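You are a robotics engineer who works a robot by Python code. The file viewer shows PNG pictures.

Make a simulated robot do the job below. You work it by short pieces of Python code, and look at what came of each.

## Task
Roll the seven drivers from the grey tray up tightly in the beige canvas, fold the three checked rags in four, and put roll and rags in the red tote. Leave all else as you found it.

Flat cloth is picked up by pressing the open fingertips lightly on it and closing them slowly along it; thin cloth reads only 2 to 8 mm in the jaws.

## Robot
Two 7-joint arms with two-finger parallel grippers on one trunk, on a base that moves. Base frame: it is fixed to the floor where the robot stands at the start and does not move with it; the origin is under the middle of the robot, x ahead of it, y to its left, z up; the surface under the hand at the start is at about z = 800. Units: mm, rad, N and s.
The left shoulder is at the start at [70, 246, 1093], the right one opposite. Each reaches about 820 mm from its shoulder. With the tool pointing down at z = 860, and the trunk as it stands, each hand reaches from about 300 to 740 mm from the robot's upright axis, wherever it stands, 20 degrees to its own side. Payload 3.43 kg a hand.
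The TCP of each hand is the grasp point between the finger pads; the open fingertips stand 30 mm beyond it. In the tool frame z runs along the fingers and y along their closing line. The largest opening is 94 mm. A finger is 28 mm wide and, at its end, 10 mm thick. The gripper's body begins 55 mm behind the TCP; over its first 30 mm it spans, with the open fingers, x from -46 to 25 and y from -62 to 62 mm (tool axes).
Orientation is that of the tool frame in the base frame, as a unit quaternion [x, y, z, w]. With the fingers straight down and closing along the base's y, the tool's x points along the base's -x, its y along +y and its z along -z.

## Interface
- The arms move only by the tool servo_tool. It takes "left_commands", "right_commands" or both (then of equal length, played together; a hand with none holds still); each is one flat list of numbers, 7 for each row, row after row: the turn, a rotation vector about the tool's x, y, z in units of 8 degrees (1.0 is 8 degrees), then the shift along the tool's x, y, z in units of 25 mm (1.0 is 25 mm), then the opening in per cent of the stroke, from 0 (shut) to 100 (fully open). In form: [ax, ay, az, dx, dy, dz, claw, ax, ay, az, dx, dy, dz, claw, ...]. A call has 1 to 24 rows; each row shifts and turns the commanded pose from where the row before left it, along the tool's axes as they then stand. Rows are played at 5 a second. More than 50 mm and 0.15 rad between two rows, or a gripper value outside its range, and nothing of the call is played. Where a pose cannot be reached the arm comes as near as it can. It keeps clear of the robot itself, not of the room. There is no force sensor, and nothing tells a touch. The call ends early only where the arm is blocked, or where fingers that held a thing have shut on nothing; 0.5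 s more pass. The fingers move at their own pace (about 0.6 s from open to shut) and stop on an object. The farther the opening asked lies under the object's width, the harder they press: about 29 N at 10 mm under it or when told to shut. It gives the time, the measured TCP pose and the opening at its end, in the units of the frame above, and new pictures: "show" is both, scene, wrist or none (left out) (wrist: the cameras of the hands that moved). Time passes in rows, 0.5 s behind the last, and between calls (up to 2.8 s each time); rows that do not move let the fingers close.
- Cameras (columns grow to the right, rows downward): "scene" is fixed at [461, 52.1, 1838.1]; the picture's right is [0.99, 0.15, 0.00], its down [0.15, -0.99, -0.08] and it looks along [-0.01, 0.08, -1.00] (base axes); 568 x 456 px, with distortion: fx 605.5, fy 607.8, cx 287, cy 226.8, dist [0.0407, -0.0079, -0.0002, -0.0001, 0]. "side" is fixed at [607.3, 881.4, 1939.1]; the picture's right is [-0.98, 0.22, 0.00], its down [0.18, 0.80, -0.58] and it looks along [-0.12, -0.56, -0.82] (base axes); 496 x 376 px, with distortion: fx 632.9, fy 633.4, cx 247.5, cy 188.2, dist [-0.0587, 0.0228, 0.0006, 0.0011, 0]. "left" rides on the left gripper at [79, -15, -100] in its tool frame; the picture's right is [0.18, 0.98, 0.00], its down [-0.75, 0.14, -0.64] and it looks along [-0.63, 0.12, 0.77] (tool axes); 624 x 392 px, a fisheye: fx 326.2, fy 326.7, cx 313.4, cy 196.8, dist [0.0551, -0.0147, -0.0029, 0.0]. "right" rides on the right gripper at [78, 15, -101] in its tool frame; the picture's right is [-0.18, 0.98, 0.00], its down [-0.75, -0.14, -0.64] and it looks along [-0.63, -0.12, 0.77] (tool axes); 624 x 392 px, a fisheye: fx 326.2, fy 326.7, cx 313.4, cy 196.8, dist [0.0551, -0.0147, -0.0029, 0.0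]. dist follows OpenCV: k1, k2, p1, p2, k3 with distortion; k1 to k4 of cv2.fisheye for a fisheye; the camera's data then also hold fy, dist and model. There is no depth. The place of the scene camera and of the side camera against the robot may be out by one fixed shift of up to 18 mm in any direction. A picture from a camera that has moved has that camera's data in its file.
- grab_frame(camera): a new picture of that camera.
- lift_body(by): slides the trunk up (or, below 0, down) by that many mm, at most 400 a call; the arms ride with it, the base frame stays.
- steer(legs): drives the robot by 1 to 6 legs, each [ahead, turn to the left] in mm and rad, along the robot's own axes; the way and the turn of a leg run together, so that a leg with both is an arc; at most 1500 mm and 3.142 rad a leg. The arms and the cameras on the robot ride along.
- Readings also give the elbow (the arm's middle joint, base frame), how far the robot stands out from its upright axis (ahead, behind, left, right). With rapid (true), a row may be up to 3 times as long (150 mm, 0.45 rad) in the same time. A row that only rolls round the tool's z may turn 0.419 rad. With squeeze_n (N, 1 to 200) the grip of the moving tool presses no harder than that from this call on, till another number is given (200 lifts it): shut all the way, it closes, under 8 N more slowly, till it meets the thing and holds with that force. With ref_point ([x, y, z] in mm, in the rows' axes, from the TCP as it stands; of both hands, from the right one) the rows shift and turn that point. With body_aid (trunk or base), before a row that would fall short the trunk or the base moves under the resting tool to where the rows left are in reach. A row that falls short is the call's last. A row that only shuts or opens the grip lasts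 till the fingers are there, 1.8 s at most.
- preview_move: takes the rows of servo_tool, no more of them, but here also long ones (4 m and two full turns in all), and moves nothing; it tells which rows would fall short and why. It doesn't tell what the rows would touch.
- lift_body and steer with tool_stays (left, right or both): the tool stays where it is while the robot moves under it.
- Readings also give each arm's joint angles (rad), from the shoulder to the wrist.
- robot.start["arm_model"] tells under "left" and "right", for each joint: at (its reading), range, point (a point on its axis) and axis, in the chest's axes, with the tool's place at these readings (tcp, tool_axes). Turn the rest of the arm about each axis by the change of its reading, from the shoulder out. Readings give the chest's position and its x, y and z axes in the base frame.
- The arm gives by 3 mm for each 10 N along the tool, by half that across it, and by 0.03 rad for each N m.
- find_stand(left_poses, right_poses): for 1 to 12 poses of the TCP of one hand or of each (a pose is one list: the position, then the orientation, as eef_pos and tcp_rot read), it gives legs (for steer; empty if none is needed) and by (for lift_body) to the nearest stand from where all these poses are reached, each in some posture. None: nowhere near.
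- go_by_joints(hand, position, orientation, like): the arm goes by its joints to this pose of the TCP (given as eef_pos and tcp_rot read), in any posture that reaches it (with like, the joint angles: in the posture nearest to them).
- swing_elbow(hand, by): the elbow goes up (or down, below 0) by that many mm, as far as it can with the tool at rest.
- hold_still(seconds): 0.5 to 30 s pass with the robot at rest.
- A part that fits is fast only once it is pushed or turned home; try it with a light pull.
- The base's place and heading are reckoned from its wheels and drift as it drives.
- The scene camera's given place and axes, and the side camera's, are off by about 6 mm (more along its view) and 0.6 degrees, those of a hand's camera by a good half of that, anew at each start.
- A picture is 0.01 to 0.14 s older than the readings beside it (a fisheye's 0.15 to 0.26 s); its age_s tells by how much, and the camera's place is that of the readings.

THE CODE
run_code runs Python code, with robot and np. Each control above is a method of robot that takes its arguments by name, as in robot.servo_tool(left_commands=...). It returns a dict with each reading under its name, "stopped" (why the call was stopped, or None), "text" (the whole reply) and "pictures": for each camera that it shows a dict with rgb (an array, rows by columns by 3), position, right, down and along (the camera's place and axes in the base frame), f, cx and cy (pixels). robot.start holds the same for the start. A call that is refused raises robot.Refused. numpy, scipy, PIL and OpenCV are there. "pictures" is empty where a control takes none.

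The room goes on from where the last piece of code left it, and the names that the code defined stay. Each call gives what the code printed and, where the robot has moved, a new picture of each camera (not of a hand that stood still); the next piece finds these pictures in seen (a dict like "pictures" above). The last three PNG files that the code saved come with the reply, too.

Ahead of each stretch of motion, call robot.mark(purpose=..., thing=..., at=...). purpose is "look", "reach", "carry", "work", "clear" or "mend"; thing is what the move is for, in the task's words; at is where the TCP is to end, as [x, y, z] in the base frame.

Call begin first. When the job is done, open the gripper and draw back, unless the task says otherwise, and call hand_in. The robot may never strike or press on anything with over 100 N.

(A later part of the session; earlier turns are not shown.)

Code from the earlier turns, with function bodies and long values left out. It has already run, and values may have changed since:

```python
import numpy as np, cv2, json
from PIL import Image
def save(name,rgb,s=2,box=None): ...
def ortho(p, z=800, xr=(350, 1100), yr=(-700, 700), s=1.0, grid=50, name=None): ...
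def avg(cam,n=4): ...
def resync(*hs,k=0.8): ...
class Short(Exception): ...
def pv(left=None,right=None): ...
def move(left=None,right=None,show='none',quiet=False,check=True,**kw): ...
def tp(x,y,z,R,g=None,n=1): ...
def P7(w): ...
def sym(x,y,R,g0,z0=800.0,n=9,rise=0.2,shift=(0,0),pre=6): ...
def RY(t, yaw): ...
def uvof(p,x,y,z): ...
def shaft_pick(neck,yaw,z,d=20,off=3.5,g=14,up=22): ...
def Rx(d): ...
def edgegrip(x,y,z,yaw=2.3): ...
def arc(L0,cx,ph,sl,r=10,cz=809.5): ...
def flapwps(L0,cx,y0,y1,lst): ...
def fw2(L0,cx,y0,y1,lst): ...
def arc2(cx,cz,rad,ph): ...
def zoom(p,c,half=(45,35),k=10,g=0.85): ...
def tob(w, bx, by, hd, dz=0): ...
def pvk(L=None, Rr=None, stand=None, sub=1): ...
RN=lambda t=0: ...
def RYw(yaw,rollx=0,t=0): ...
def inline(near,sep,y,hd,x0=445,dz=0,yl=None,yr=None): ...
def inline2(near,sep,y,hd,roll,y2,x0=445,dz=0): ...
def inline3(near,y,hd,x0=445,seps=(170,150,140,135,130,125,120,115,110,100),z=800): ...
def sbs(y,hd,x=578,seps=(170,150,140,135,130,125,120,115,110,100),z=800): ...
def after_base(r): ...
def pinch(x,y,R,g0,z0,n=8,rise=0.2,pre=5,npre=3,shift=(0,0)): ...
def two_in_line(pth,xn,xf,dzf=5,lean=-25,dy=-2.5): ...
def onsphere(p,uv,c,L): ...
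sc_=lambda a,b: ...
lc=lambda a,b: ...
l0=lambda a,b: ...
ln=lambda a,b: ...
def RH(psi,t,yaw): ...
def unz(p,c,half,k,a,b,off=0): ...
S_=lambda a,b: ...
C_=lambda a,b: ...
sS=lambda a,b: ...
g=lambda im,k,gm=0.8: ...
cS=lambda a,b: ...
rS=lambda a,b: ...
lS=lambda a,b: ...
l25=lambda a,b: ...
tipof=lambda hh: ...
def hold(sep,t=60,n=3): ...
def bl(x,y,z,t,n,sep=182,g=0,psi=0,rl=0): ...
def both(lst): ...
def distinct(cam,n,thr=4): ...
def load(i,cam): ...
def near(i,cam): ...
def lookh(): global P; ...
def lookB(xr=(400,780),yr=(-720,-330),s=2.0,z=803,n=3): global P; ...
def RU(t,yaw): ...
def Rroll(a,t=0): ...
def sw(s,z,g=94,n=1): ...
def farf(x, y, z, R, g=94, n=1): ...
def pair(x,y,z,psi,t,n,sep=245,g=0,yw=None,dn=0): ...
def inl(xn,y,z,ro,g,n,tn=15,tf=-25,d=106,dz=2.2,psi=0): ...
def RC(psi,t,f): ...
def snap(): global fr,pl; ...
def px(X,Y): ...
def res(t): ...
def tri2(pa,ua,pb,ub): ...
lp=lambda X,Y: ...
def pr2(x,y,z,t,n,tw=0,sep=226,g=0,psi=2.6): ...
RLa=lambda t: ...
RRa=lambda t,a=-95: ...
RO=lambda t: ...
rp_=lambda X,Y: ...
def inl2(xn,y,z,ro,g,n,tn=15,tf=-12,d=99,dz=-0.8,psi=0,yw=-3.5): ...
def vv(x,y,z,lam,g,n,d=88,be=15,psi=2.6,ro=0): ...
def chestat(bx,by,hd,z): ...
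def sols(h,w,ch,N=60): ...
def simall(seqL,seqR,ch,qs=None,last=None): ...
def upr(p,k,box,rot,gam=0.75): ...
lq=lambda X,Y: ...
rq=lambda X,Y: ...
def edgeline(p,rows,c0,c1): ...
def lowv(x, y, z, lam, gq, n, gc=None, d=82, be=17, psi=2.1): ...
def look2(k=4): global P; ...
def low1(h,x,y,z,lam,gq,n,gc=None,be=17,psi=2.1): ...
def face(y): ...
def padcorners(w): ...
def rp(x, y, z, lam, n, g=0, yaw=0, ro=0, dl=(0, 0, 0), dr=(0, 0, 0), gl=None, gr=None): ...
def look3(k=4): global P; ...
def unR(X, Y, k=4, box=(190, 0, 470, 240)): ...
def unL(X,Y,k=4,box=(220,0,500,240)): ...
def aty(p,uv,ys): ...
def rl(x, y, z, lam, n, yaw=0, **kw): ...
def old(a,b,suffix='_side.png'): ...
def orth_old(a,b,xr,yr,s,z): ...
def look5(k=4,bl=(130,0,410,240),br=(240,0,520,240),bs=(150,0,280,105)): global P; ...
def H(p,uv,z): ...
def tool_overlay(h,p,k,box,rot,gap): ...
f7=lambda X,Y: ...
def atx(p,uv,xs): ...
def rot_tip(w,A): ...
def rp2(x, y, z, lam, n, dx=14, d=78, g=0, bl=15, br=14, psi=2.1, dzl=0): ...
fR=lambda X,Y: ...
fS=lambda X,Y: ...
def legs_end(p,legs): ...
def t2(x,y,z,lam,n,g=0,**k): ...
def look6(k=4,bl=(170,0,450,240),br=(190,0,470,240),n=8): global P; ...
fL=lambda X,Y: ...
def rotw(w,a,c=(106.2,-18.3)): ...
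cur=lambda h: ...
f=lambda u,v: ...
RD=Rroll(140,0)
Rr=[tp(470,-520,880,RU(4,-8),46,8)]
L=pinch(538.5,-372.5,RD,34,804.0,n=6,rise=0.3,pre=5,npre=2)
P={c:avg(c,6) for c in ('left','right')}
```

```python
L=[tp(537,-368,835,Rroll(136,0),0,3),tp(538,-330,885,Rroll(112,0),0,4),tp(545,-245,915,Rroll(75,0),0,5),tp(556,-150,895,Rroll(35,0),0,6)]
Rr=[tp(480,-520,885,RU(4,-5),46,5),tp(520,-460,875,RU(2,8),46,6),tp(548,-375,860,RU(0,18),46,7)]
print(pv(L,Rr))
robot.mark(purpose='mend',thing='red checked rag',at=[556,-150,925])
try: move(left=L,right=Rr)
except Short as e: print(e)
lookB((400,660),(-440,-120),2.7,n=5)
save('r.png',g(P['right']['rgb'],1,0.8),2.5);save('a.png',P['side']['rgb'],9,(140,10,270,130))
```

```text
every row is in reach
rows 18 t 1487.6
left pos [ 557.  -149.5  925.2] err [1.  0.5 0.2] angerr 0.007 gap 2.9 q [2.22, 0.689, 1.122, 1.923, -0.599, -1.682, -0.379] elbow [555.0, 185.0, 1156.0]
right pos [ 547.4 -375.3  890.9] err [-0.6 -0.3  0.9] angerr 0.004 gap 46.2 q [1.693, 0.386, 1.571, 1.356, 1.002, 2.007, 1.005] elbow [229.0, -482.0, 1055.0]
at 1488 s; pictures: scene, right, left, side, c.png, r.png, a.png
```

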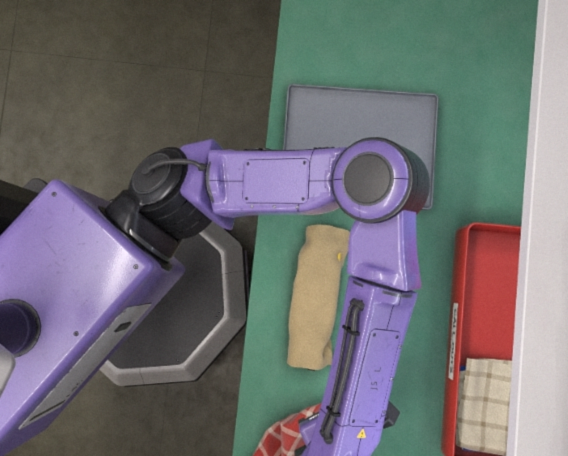

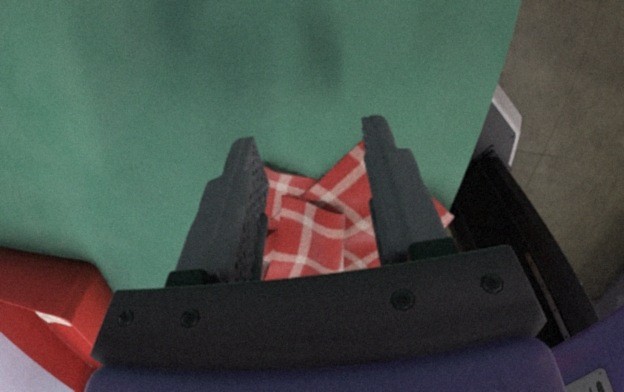

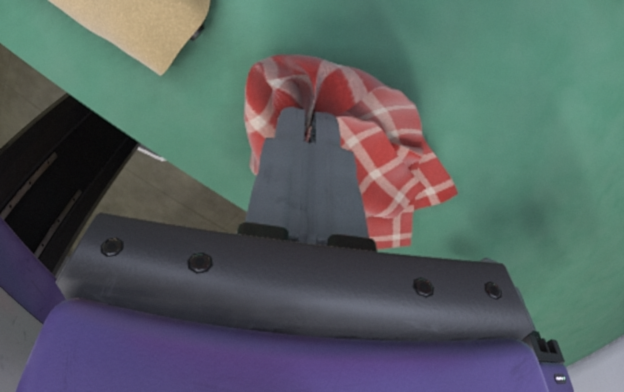

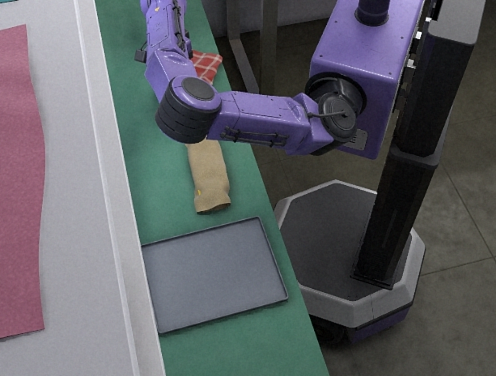

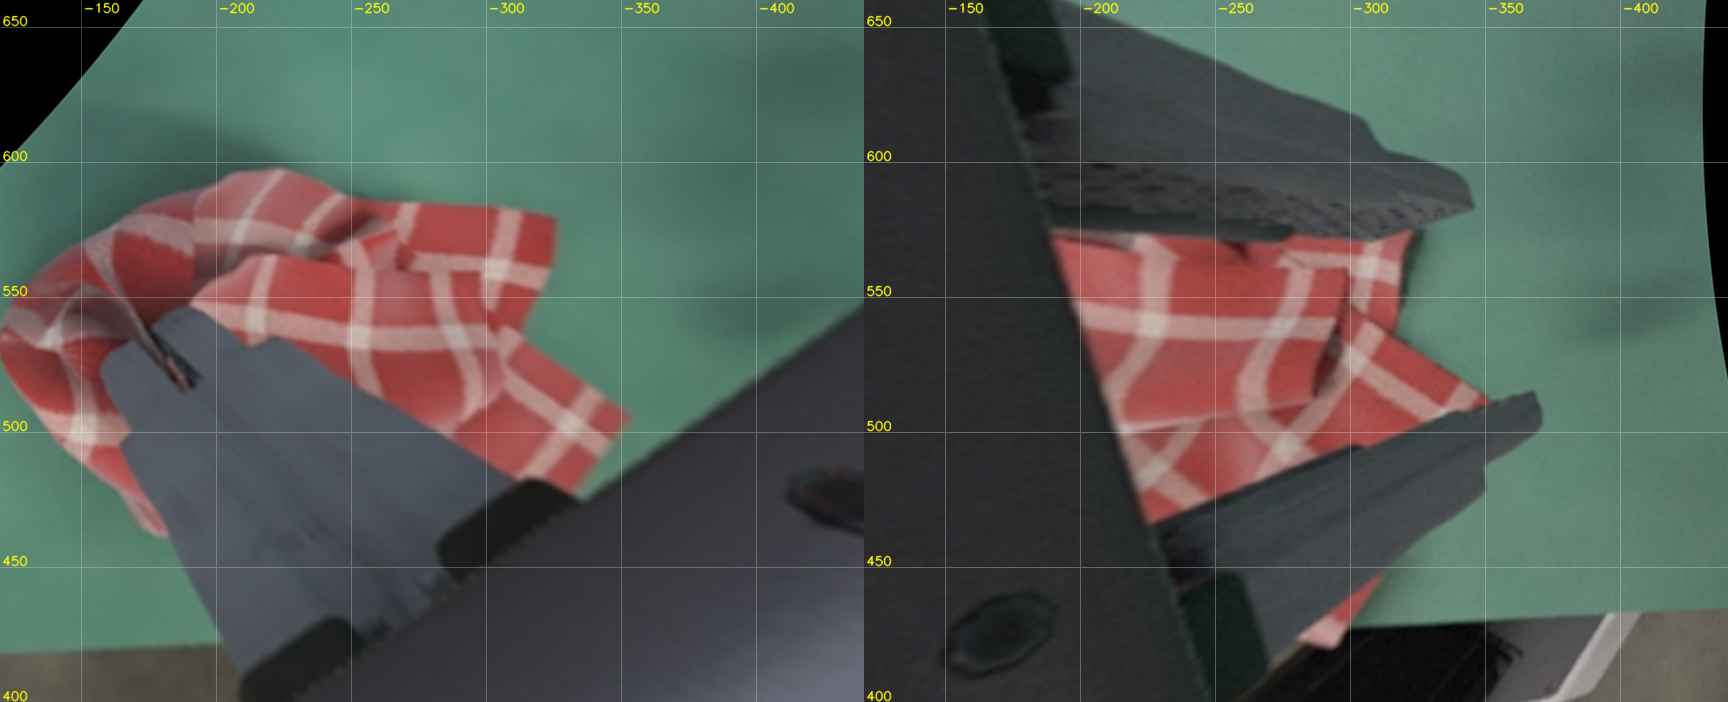

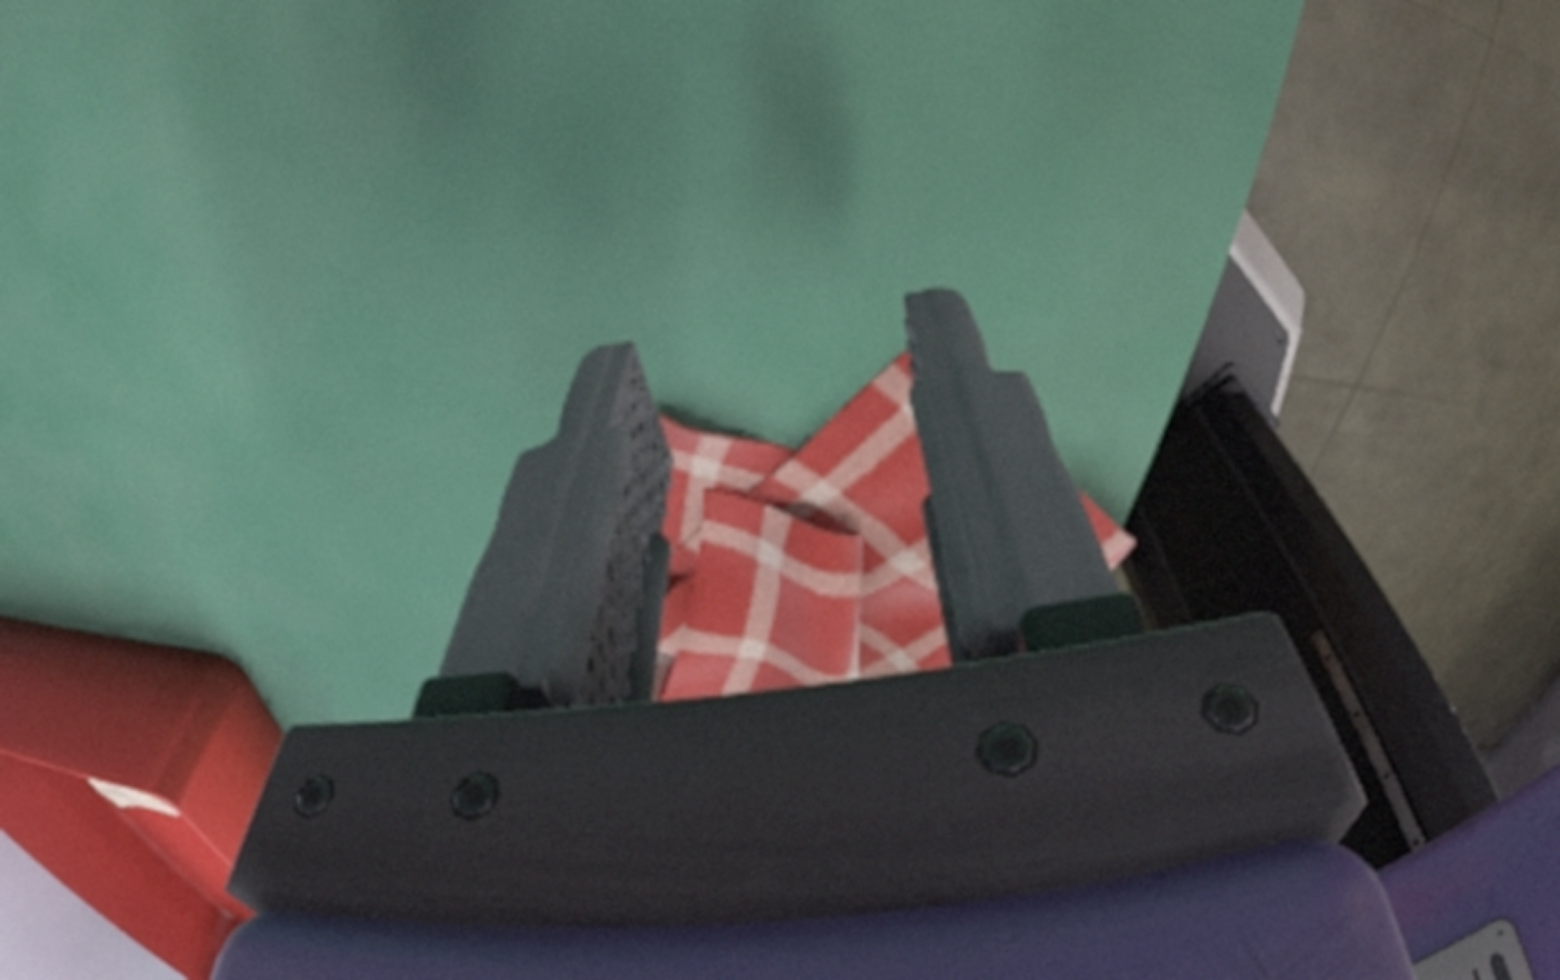

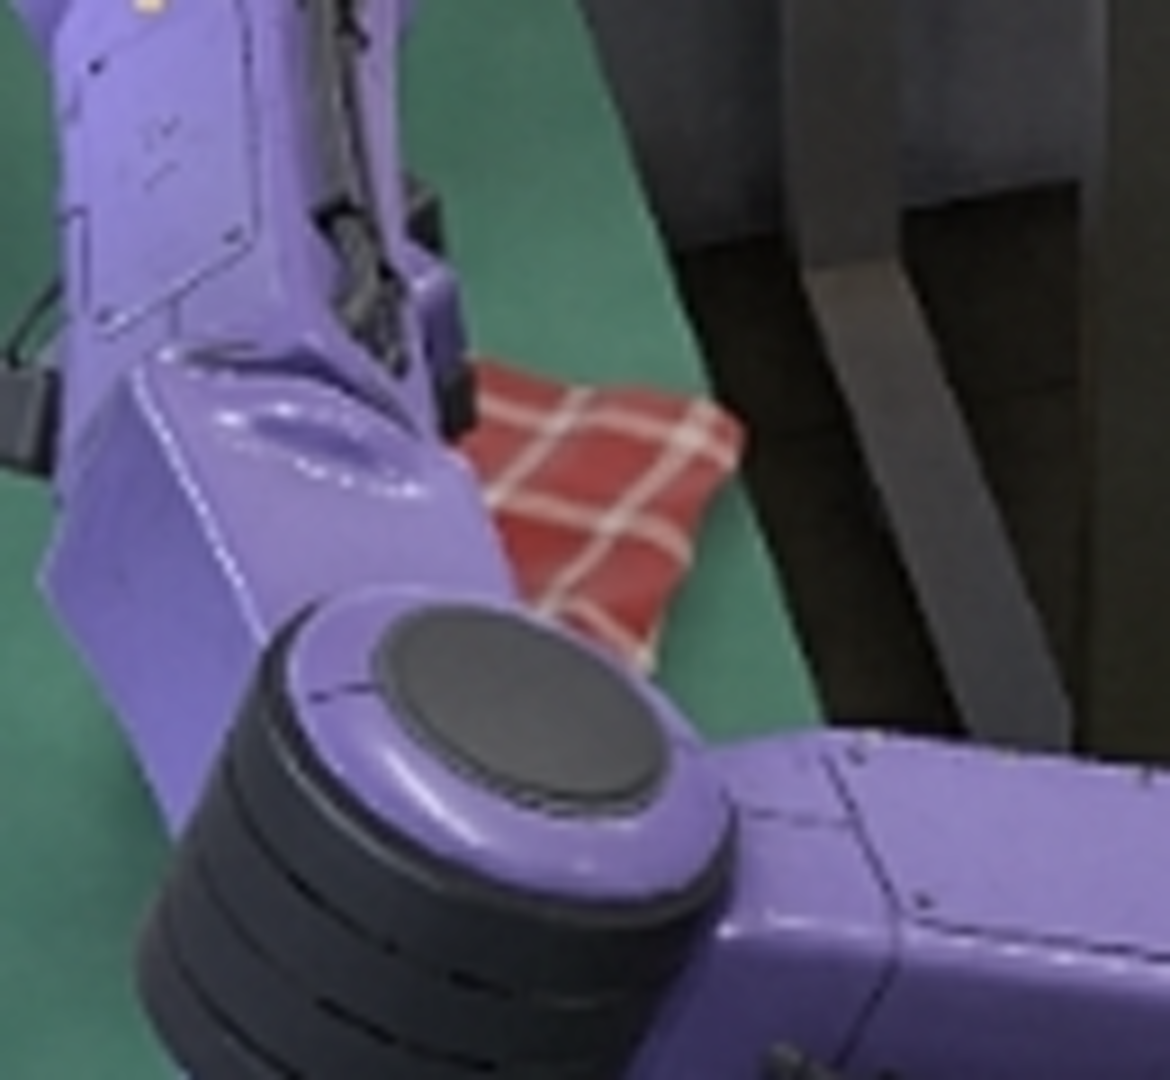

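```python
RA=RU(0,-12)
Rr=[tp(562,-330,835,RU(0,-2),42,4),tp(567,-317,816,RA,40,3)]
robot.mark(purpose='mend',thing='red checked rag',at=[567,-317,830])
move(right=Rr);resync('right',k=0.9)
P['right']=avg('right',8)
save('r.png',g(P['right']['rgb'],1,0.7),6,(200,50,430,220))
Image.fromarray(g(ortho(P['right'],802,(510,610),(-370,-260),8,grid=10),1,0.75)).save('c.png');print(tipof('right'))
```

```text
rows 7 t 1489.6
right pos [ 566.4 -316.3  846.8] err [-0.6  0.7  0.8] angerr 0.002 gap 40.3 q [1.567, 0.244, 1.623, 1.314, 0.899, 1.981, 1.639] elbow [260.0, -453.0, 1021.0]
[ 566.43776375 -316.34664934  816.80006004]
at 1490 s; pictures: scene, right, side, r.png, c.png
```

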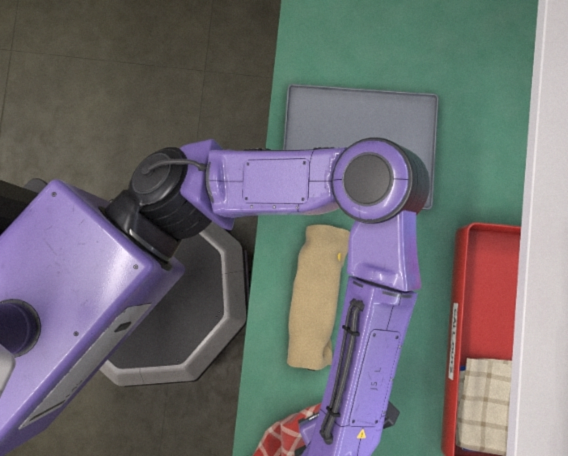

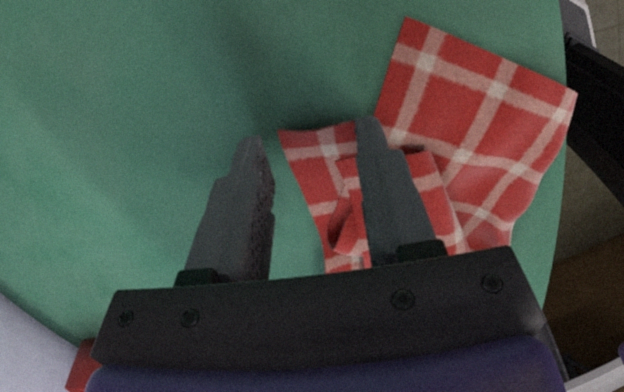

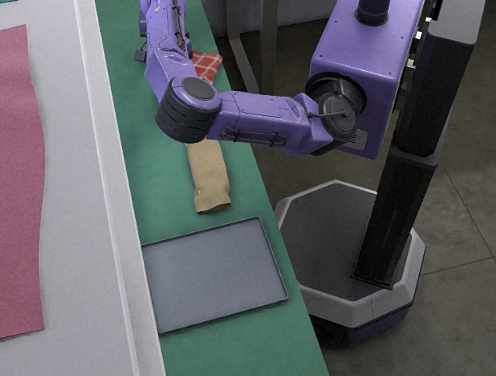

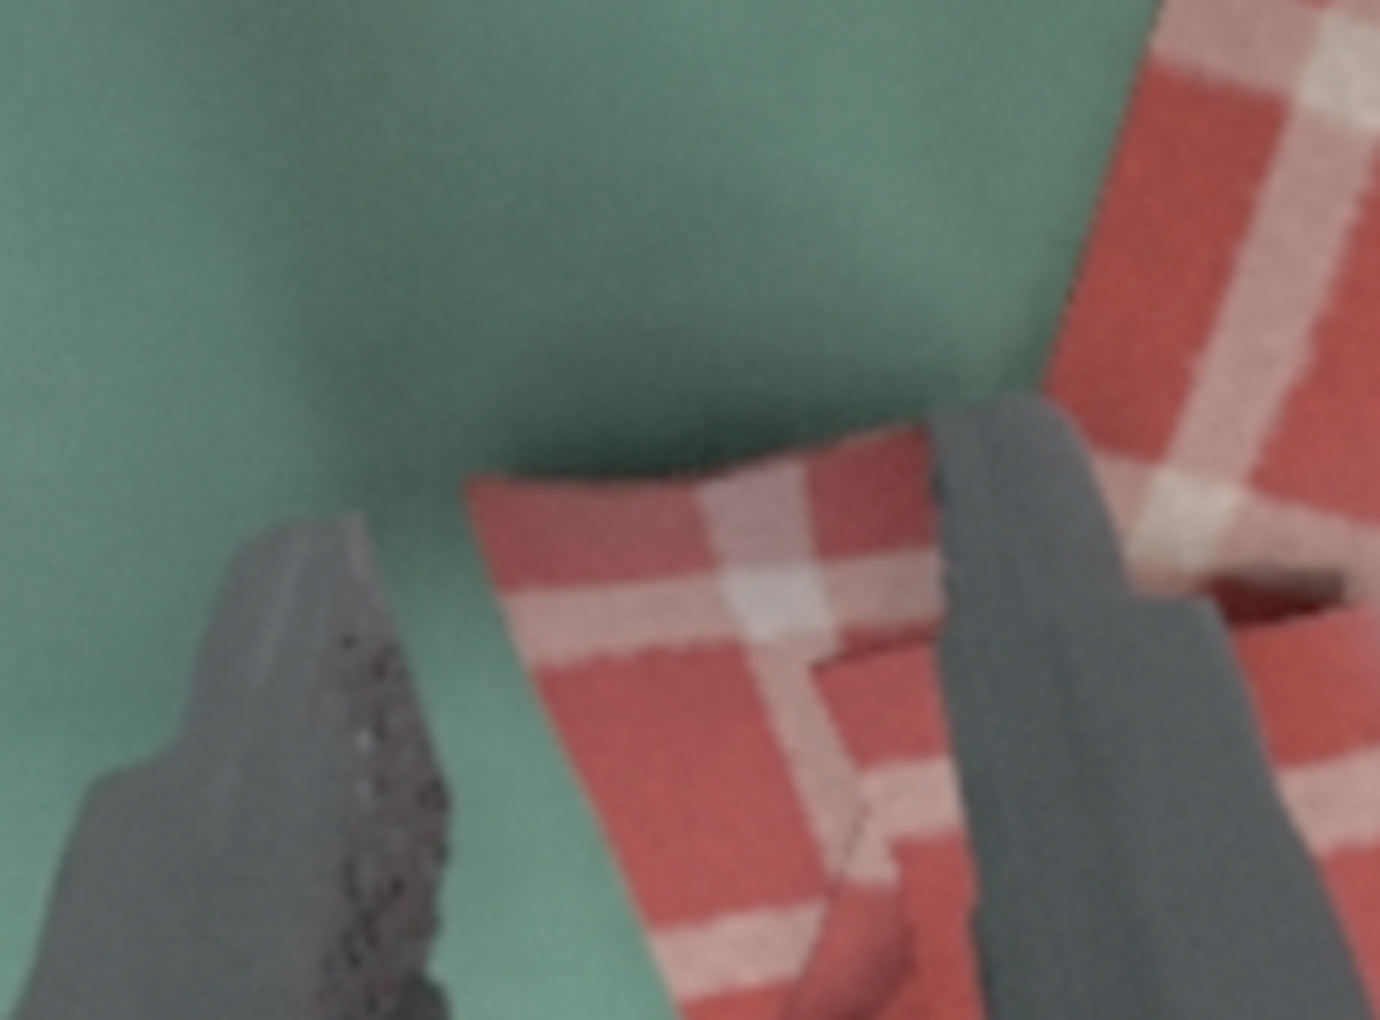

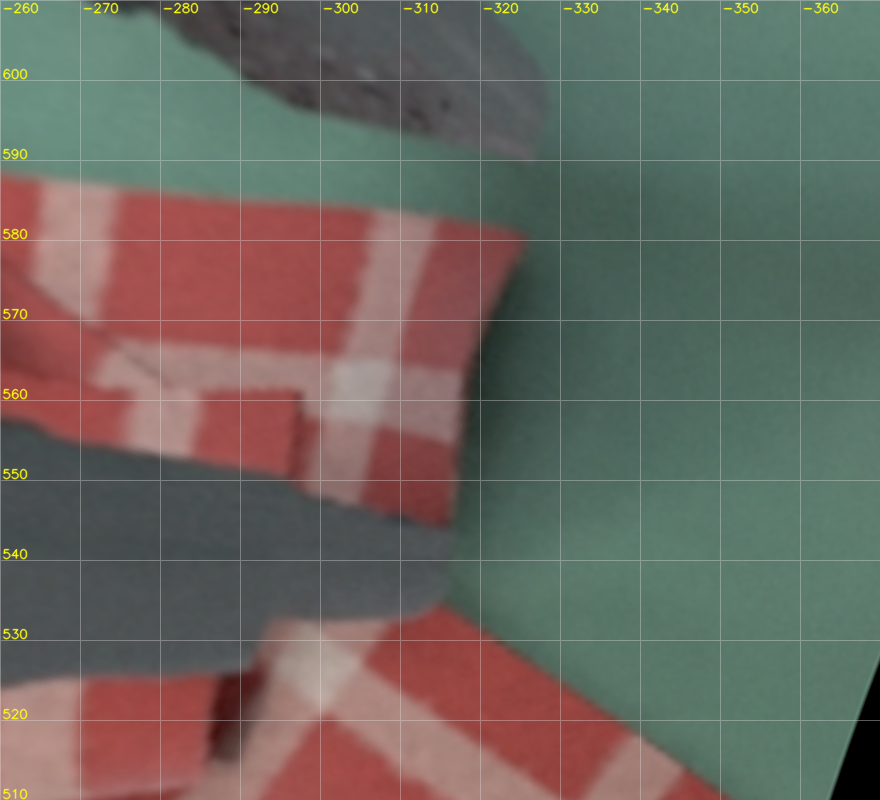

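```python
Rr=pinch(564,-316.5,RA,39,800.2,n=7,rise=0.25,pre=5,npre=2)
try: move(right=Rr)
except Short as e: print(e)
P['right']=avg('right',8);P['left']=avg('left',4)
save('r.png',g(P['right']['rgb'],1,0.7),6,(200,50,430,220));save('l.png',g(P['left']['rgb'],1,0.9),5,(230,40,500,270));print(tipof('right'))
```

```text
rows 13 t 1494.2
right pos [ 563.8 -316.9  832.2] err [-0.2 -0.4  0.8] angerr 0.003 gap 0.0 q [1.531, 0.251, 1.632, 1.325, 0.874, 1.97, 1.646] elbow [258.0, -455.0, 1010.0]
[ 563.75336319 -316.93770509  802.20005994]
at 1494 s; pictures: scene, right, side, r.png, l.png
```

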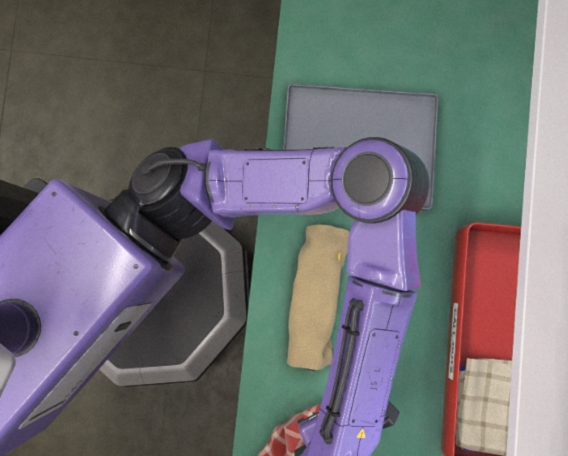

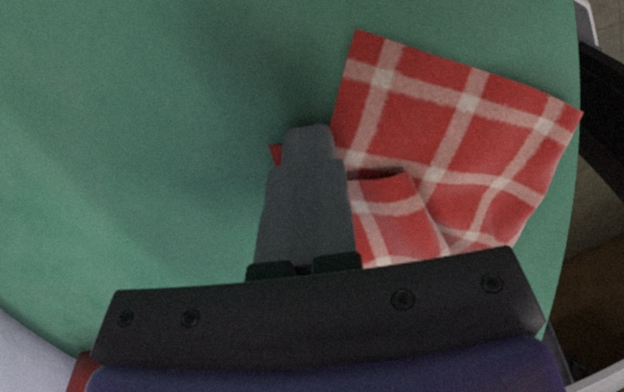

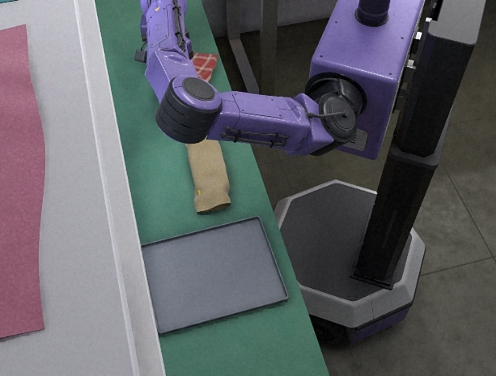

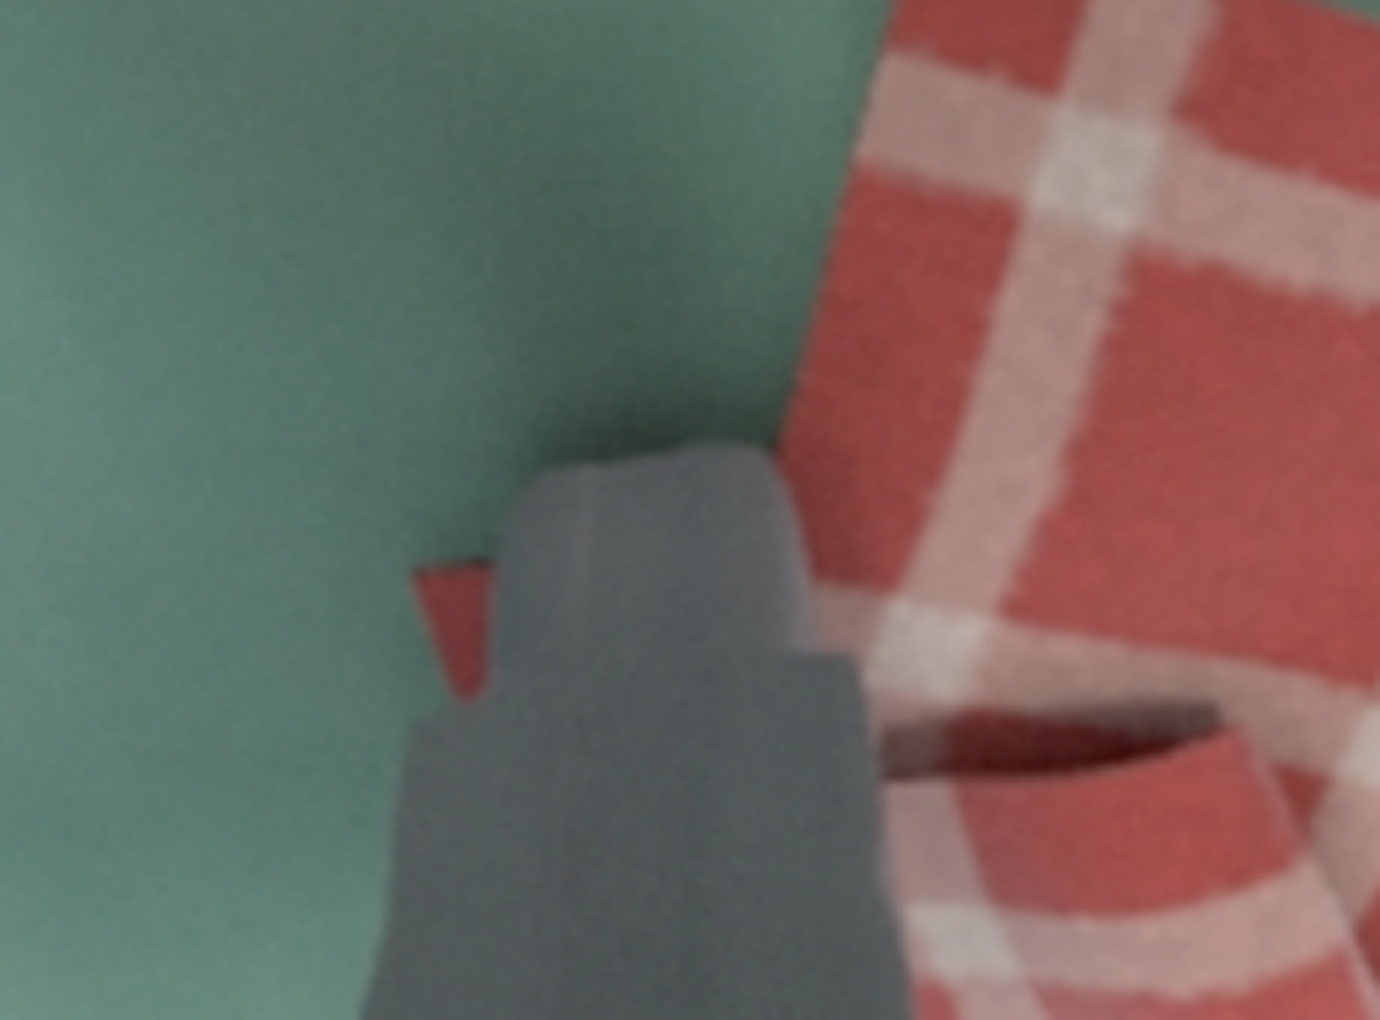

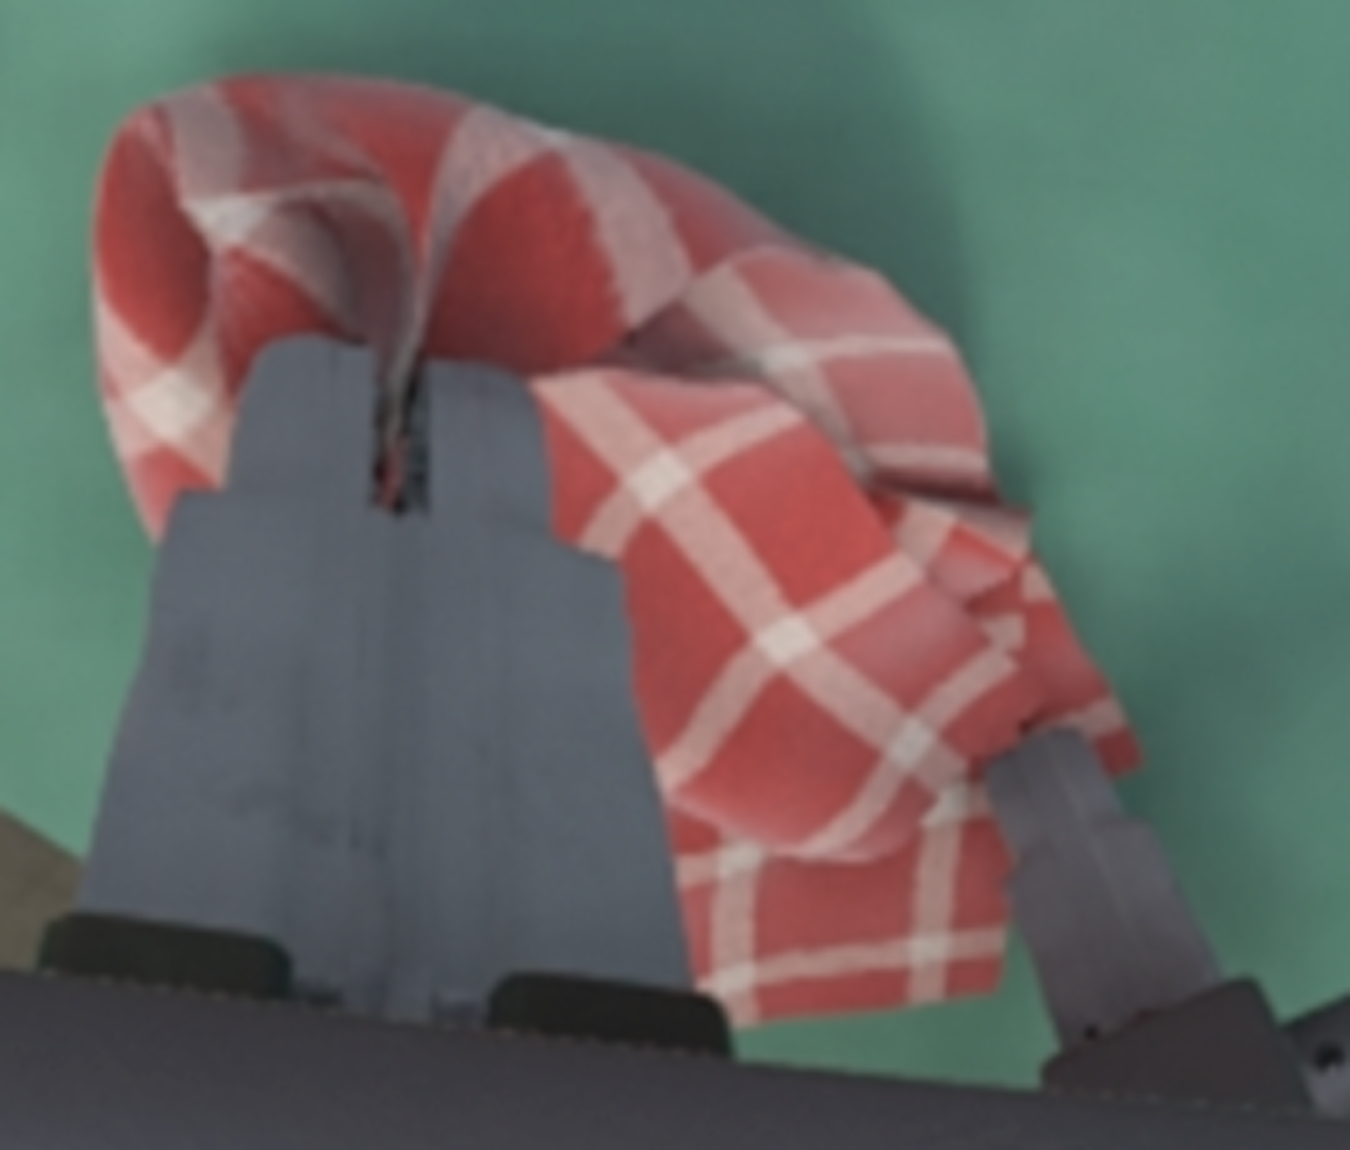

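```python
move(right=[tp(563,-317,810,RA,0,2),tp(562,-318,815,RA,40,3)]);resync('right',k=0)
P['right']=avg('right',8);P['left']=avg('left',4)
save('r.png',g(P['right']['rgb'],1,0.7),6,(200,50,430,220))
Image.fromarray(np.hstack([g(ortho(P['left'],802,(500,610),(-370,-260),7,grid=10),1,0.9),g(ortho(P['right'],802,(500,610),(-370,-260),7,grid=10),1,0.75)])).save('c.png');print(tipof('right'))
```

```text
rows 5 t 1495.7
right pos [ 562.2 -318.2  844.7] err [ 0.2 -0.2 -0.3] angerr 0.003 gap 40.3 q [1.555, 0.258, 1.635, 1.333, 0.883, 1.993, 1.637] elbow [257.0, -456.0, 1017.0]
[ 562.15336319 -318.23770509  814.70005994]
at 1496 s; pictures: scene, right, side, r.png, c.png
```

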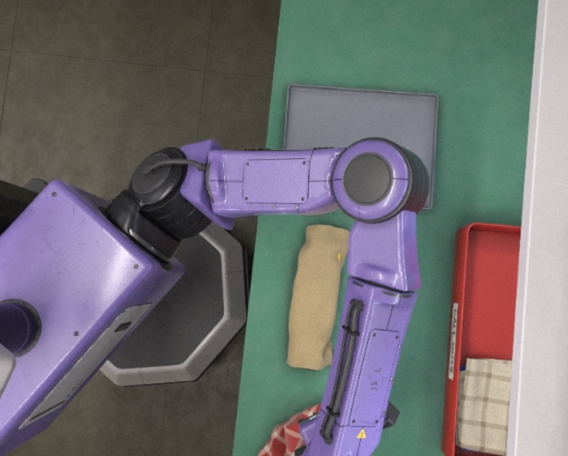

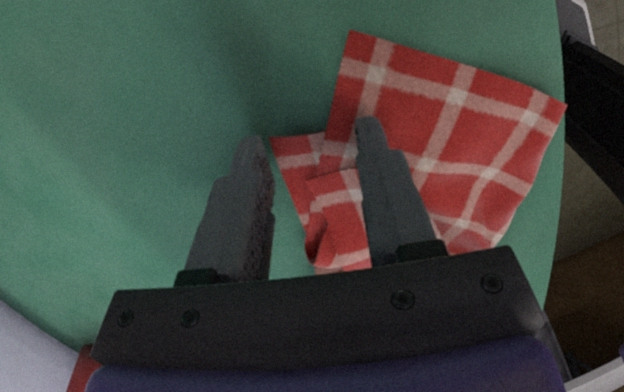

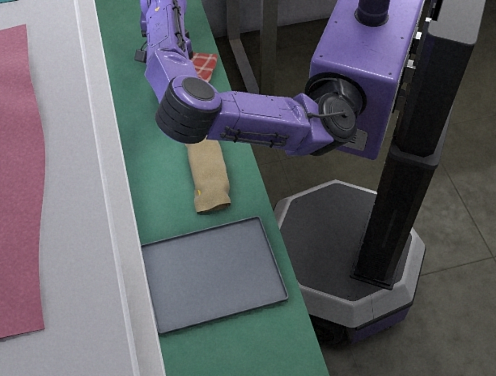

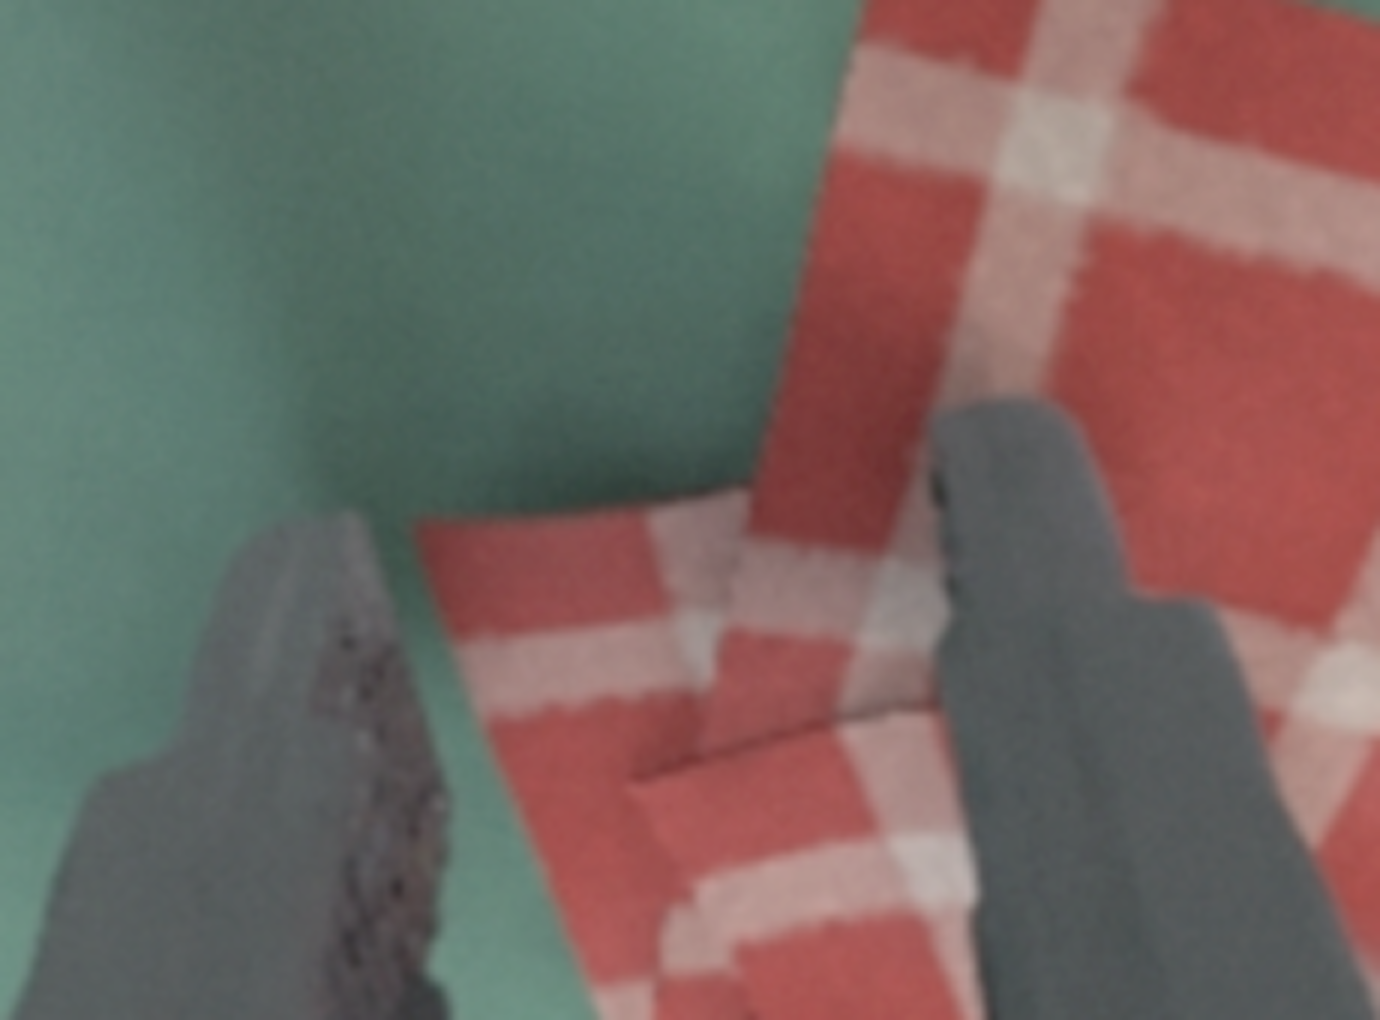

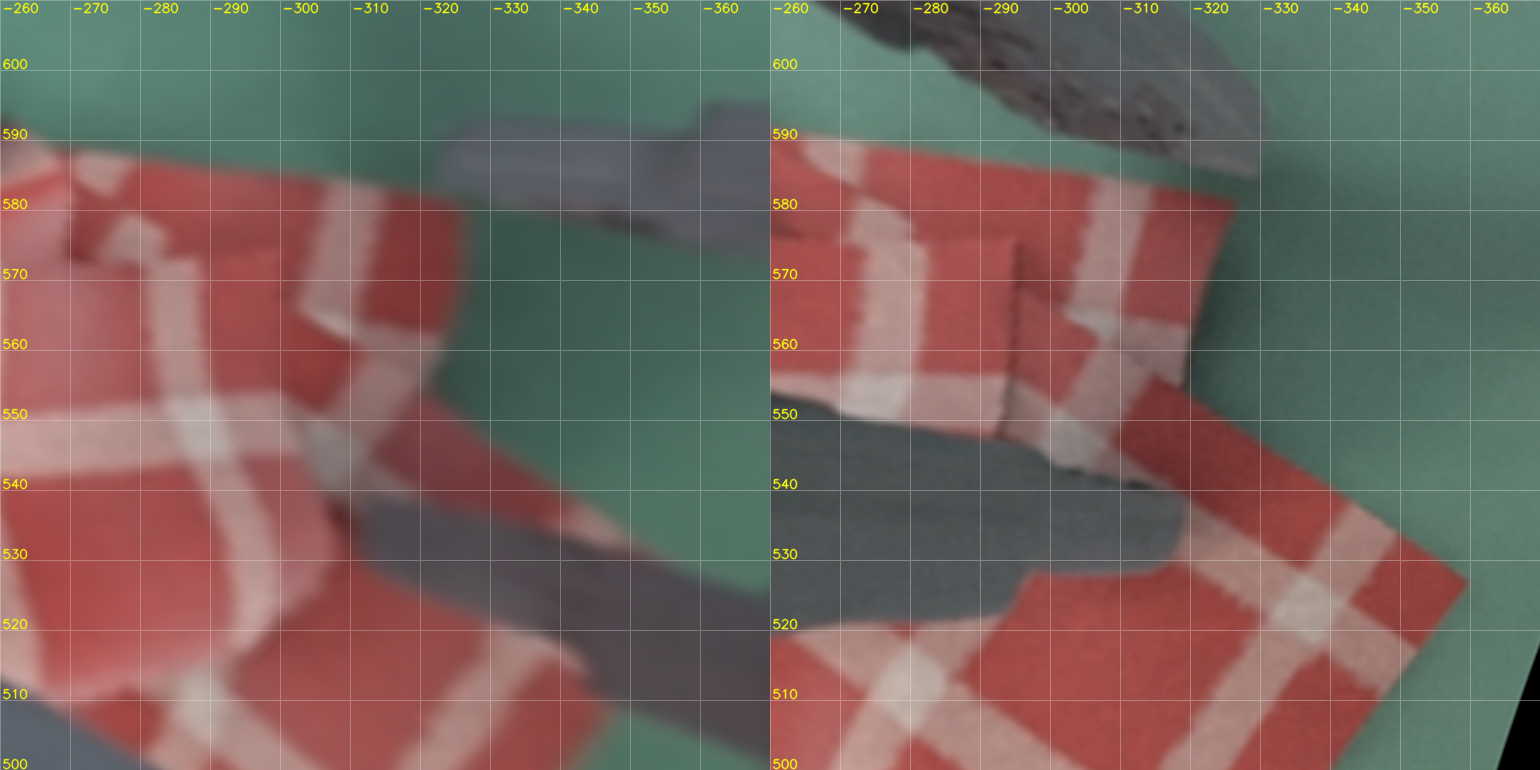

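```python
RS=RU(10,-12)
Rr=[tp(571,-325,814,RS,40,3),tp(571,-325,807,RS,40,2),tp(570,-325,805.6,RS,40,2),tp(532,-324,805.4,RS,40,8),tp(536,-323,818,RU(7,-12),42,3),tp(556,-319,818,RU(0,-12),44,3)]
robot.mark(purpose='mend',thing='red checked rag',at=[556,-319,848])
move(right=Rr)
P['right']=avg('right',8);P['left']=avg('left',4)
save('r.png',g(P['right']['rgb'],1,0.7),6,(200,50,430,220))
Image.fromarray(np.hstack([g(ortho(P['left'],802,(500,610),(-370,-260),7,grid=10),1,0.9),g(ortho(P['right'],802,(500,610),(-370,-260),7,grid=10),1,0.75)])).save('c.png');print(tipof('right'))
```

```text
rows 21 t 1500.4
right pos [ 555.1 -319.4  847.7] err [-0.9 -0.4 -0.3] angerr 0.003 gap 43.4 q [1.56, 0.288, 1.635, 1.375, 0.895, 1.991, 1.653] elbow [251.0, -463.0, 1019.0]
[ 555.10893172 -319.31565818  817.70011989]
at 1500 s; pictures: scene, right, side, r.png, c.png
```

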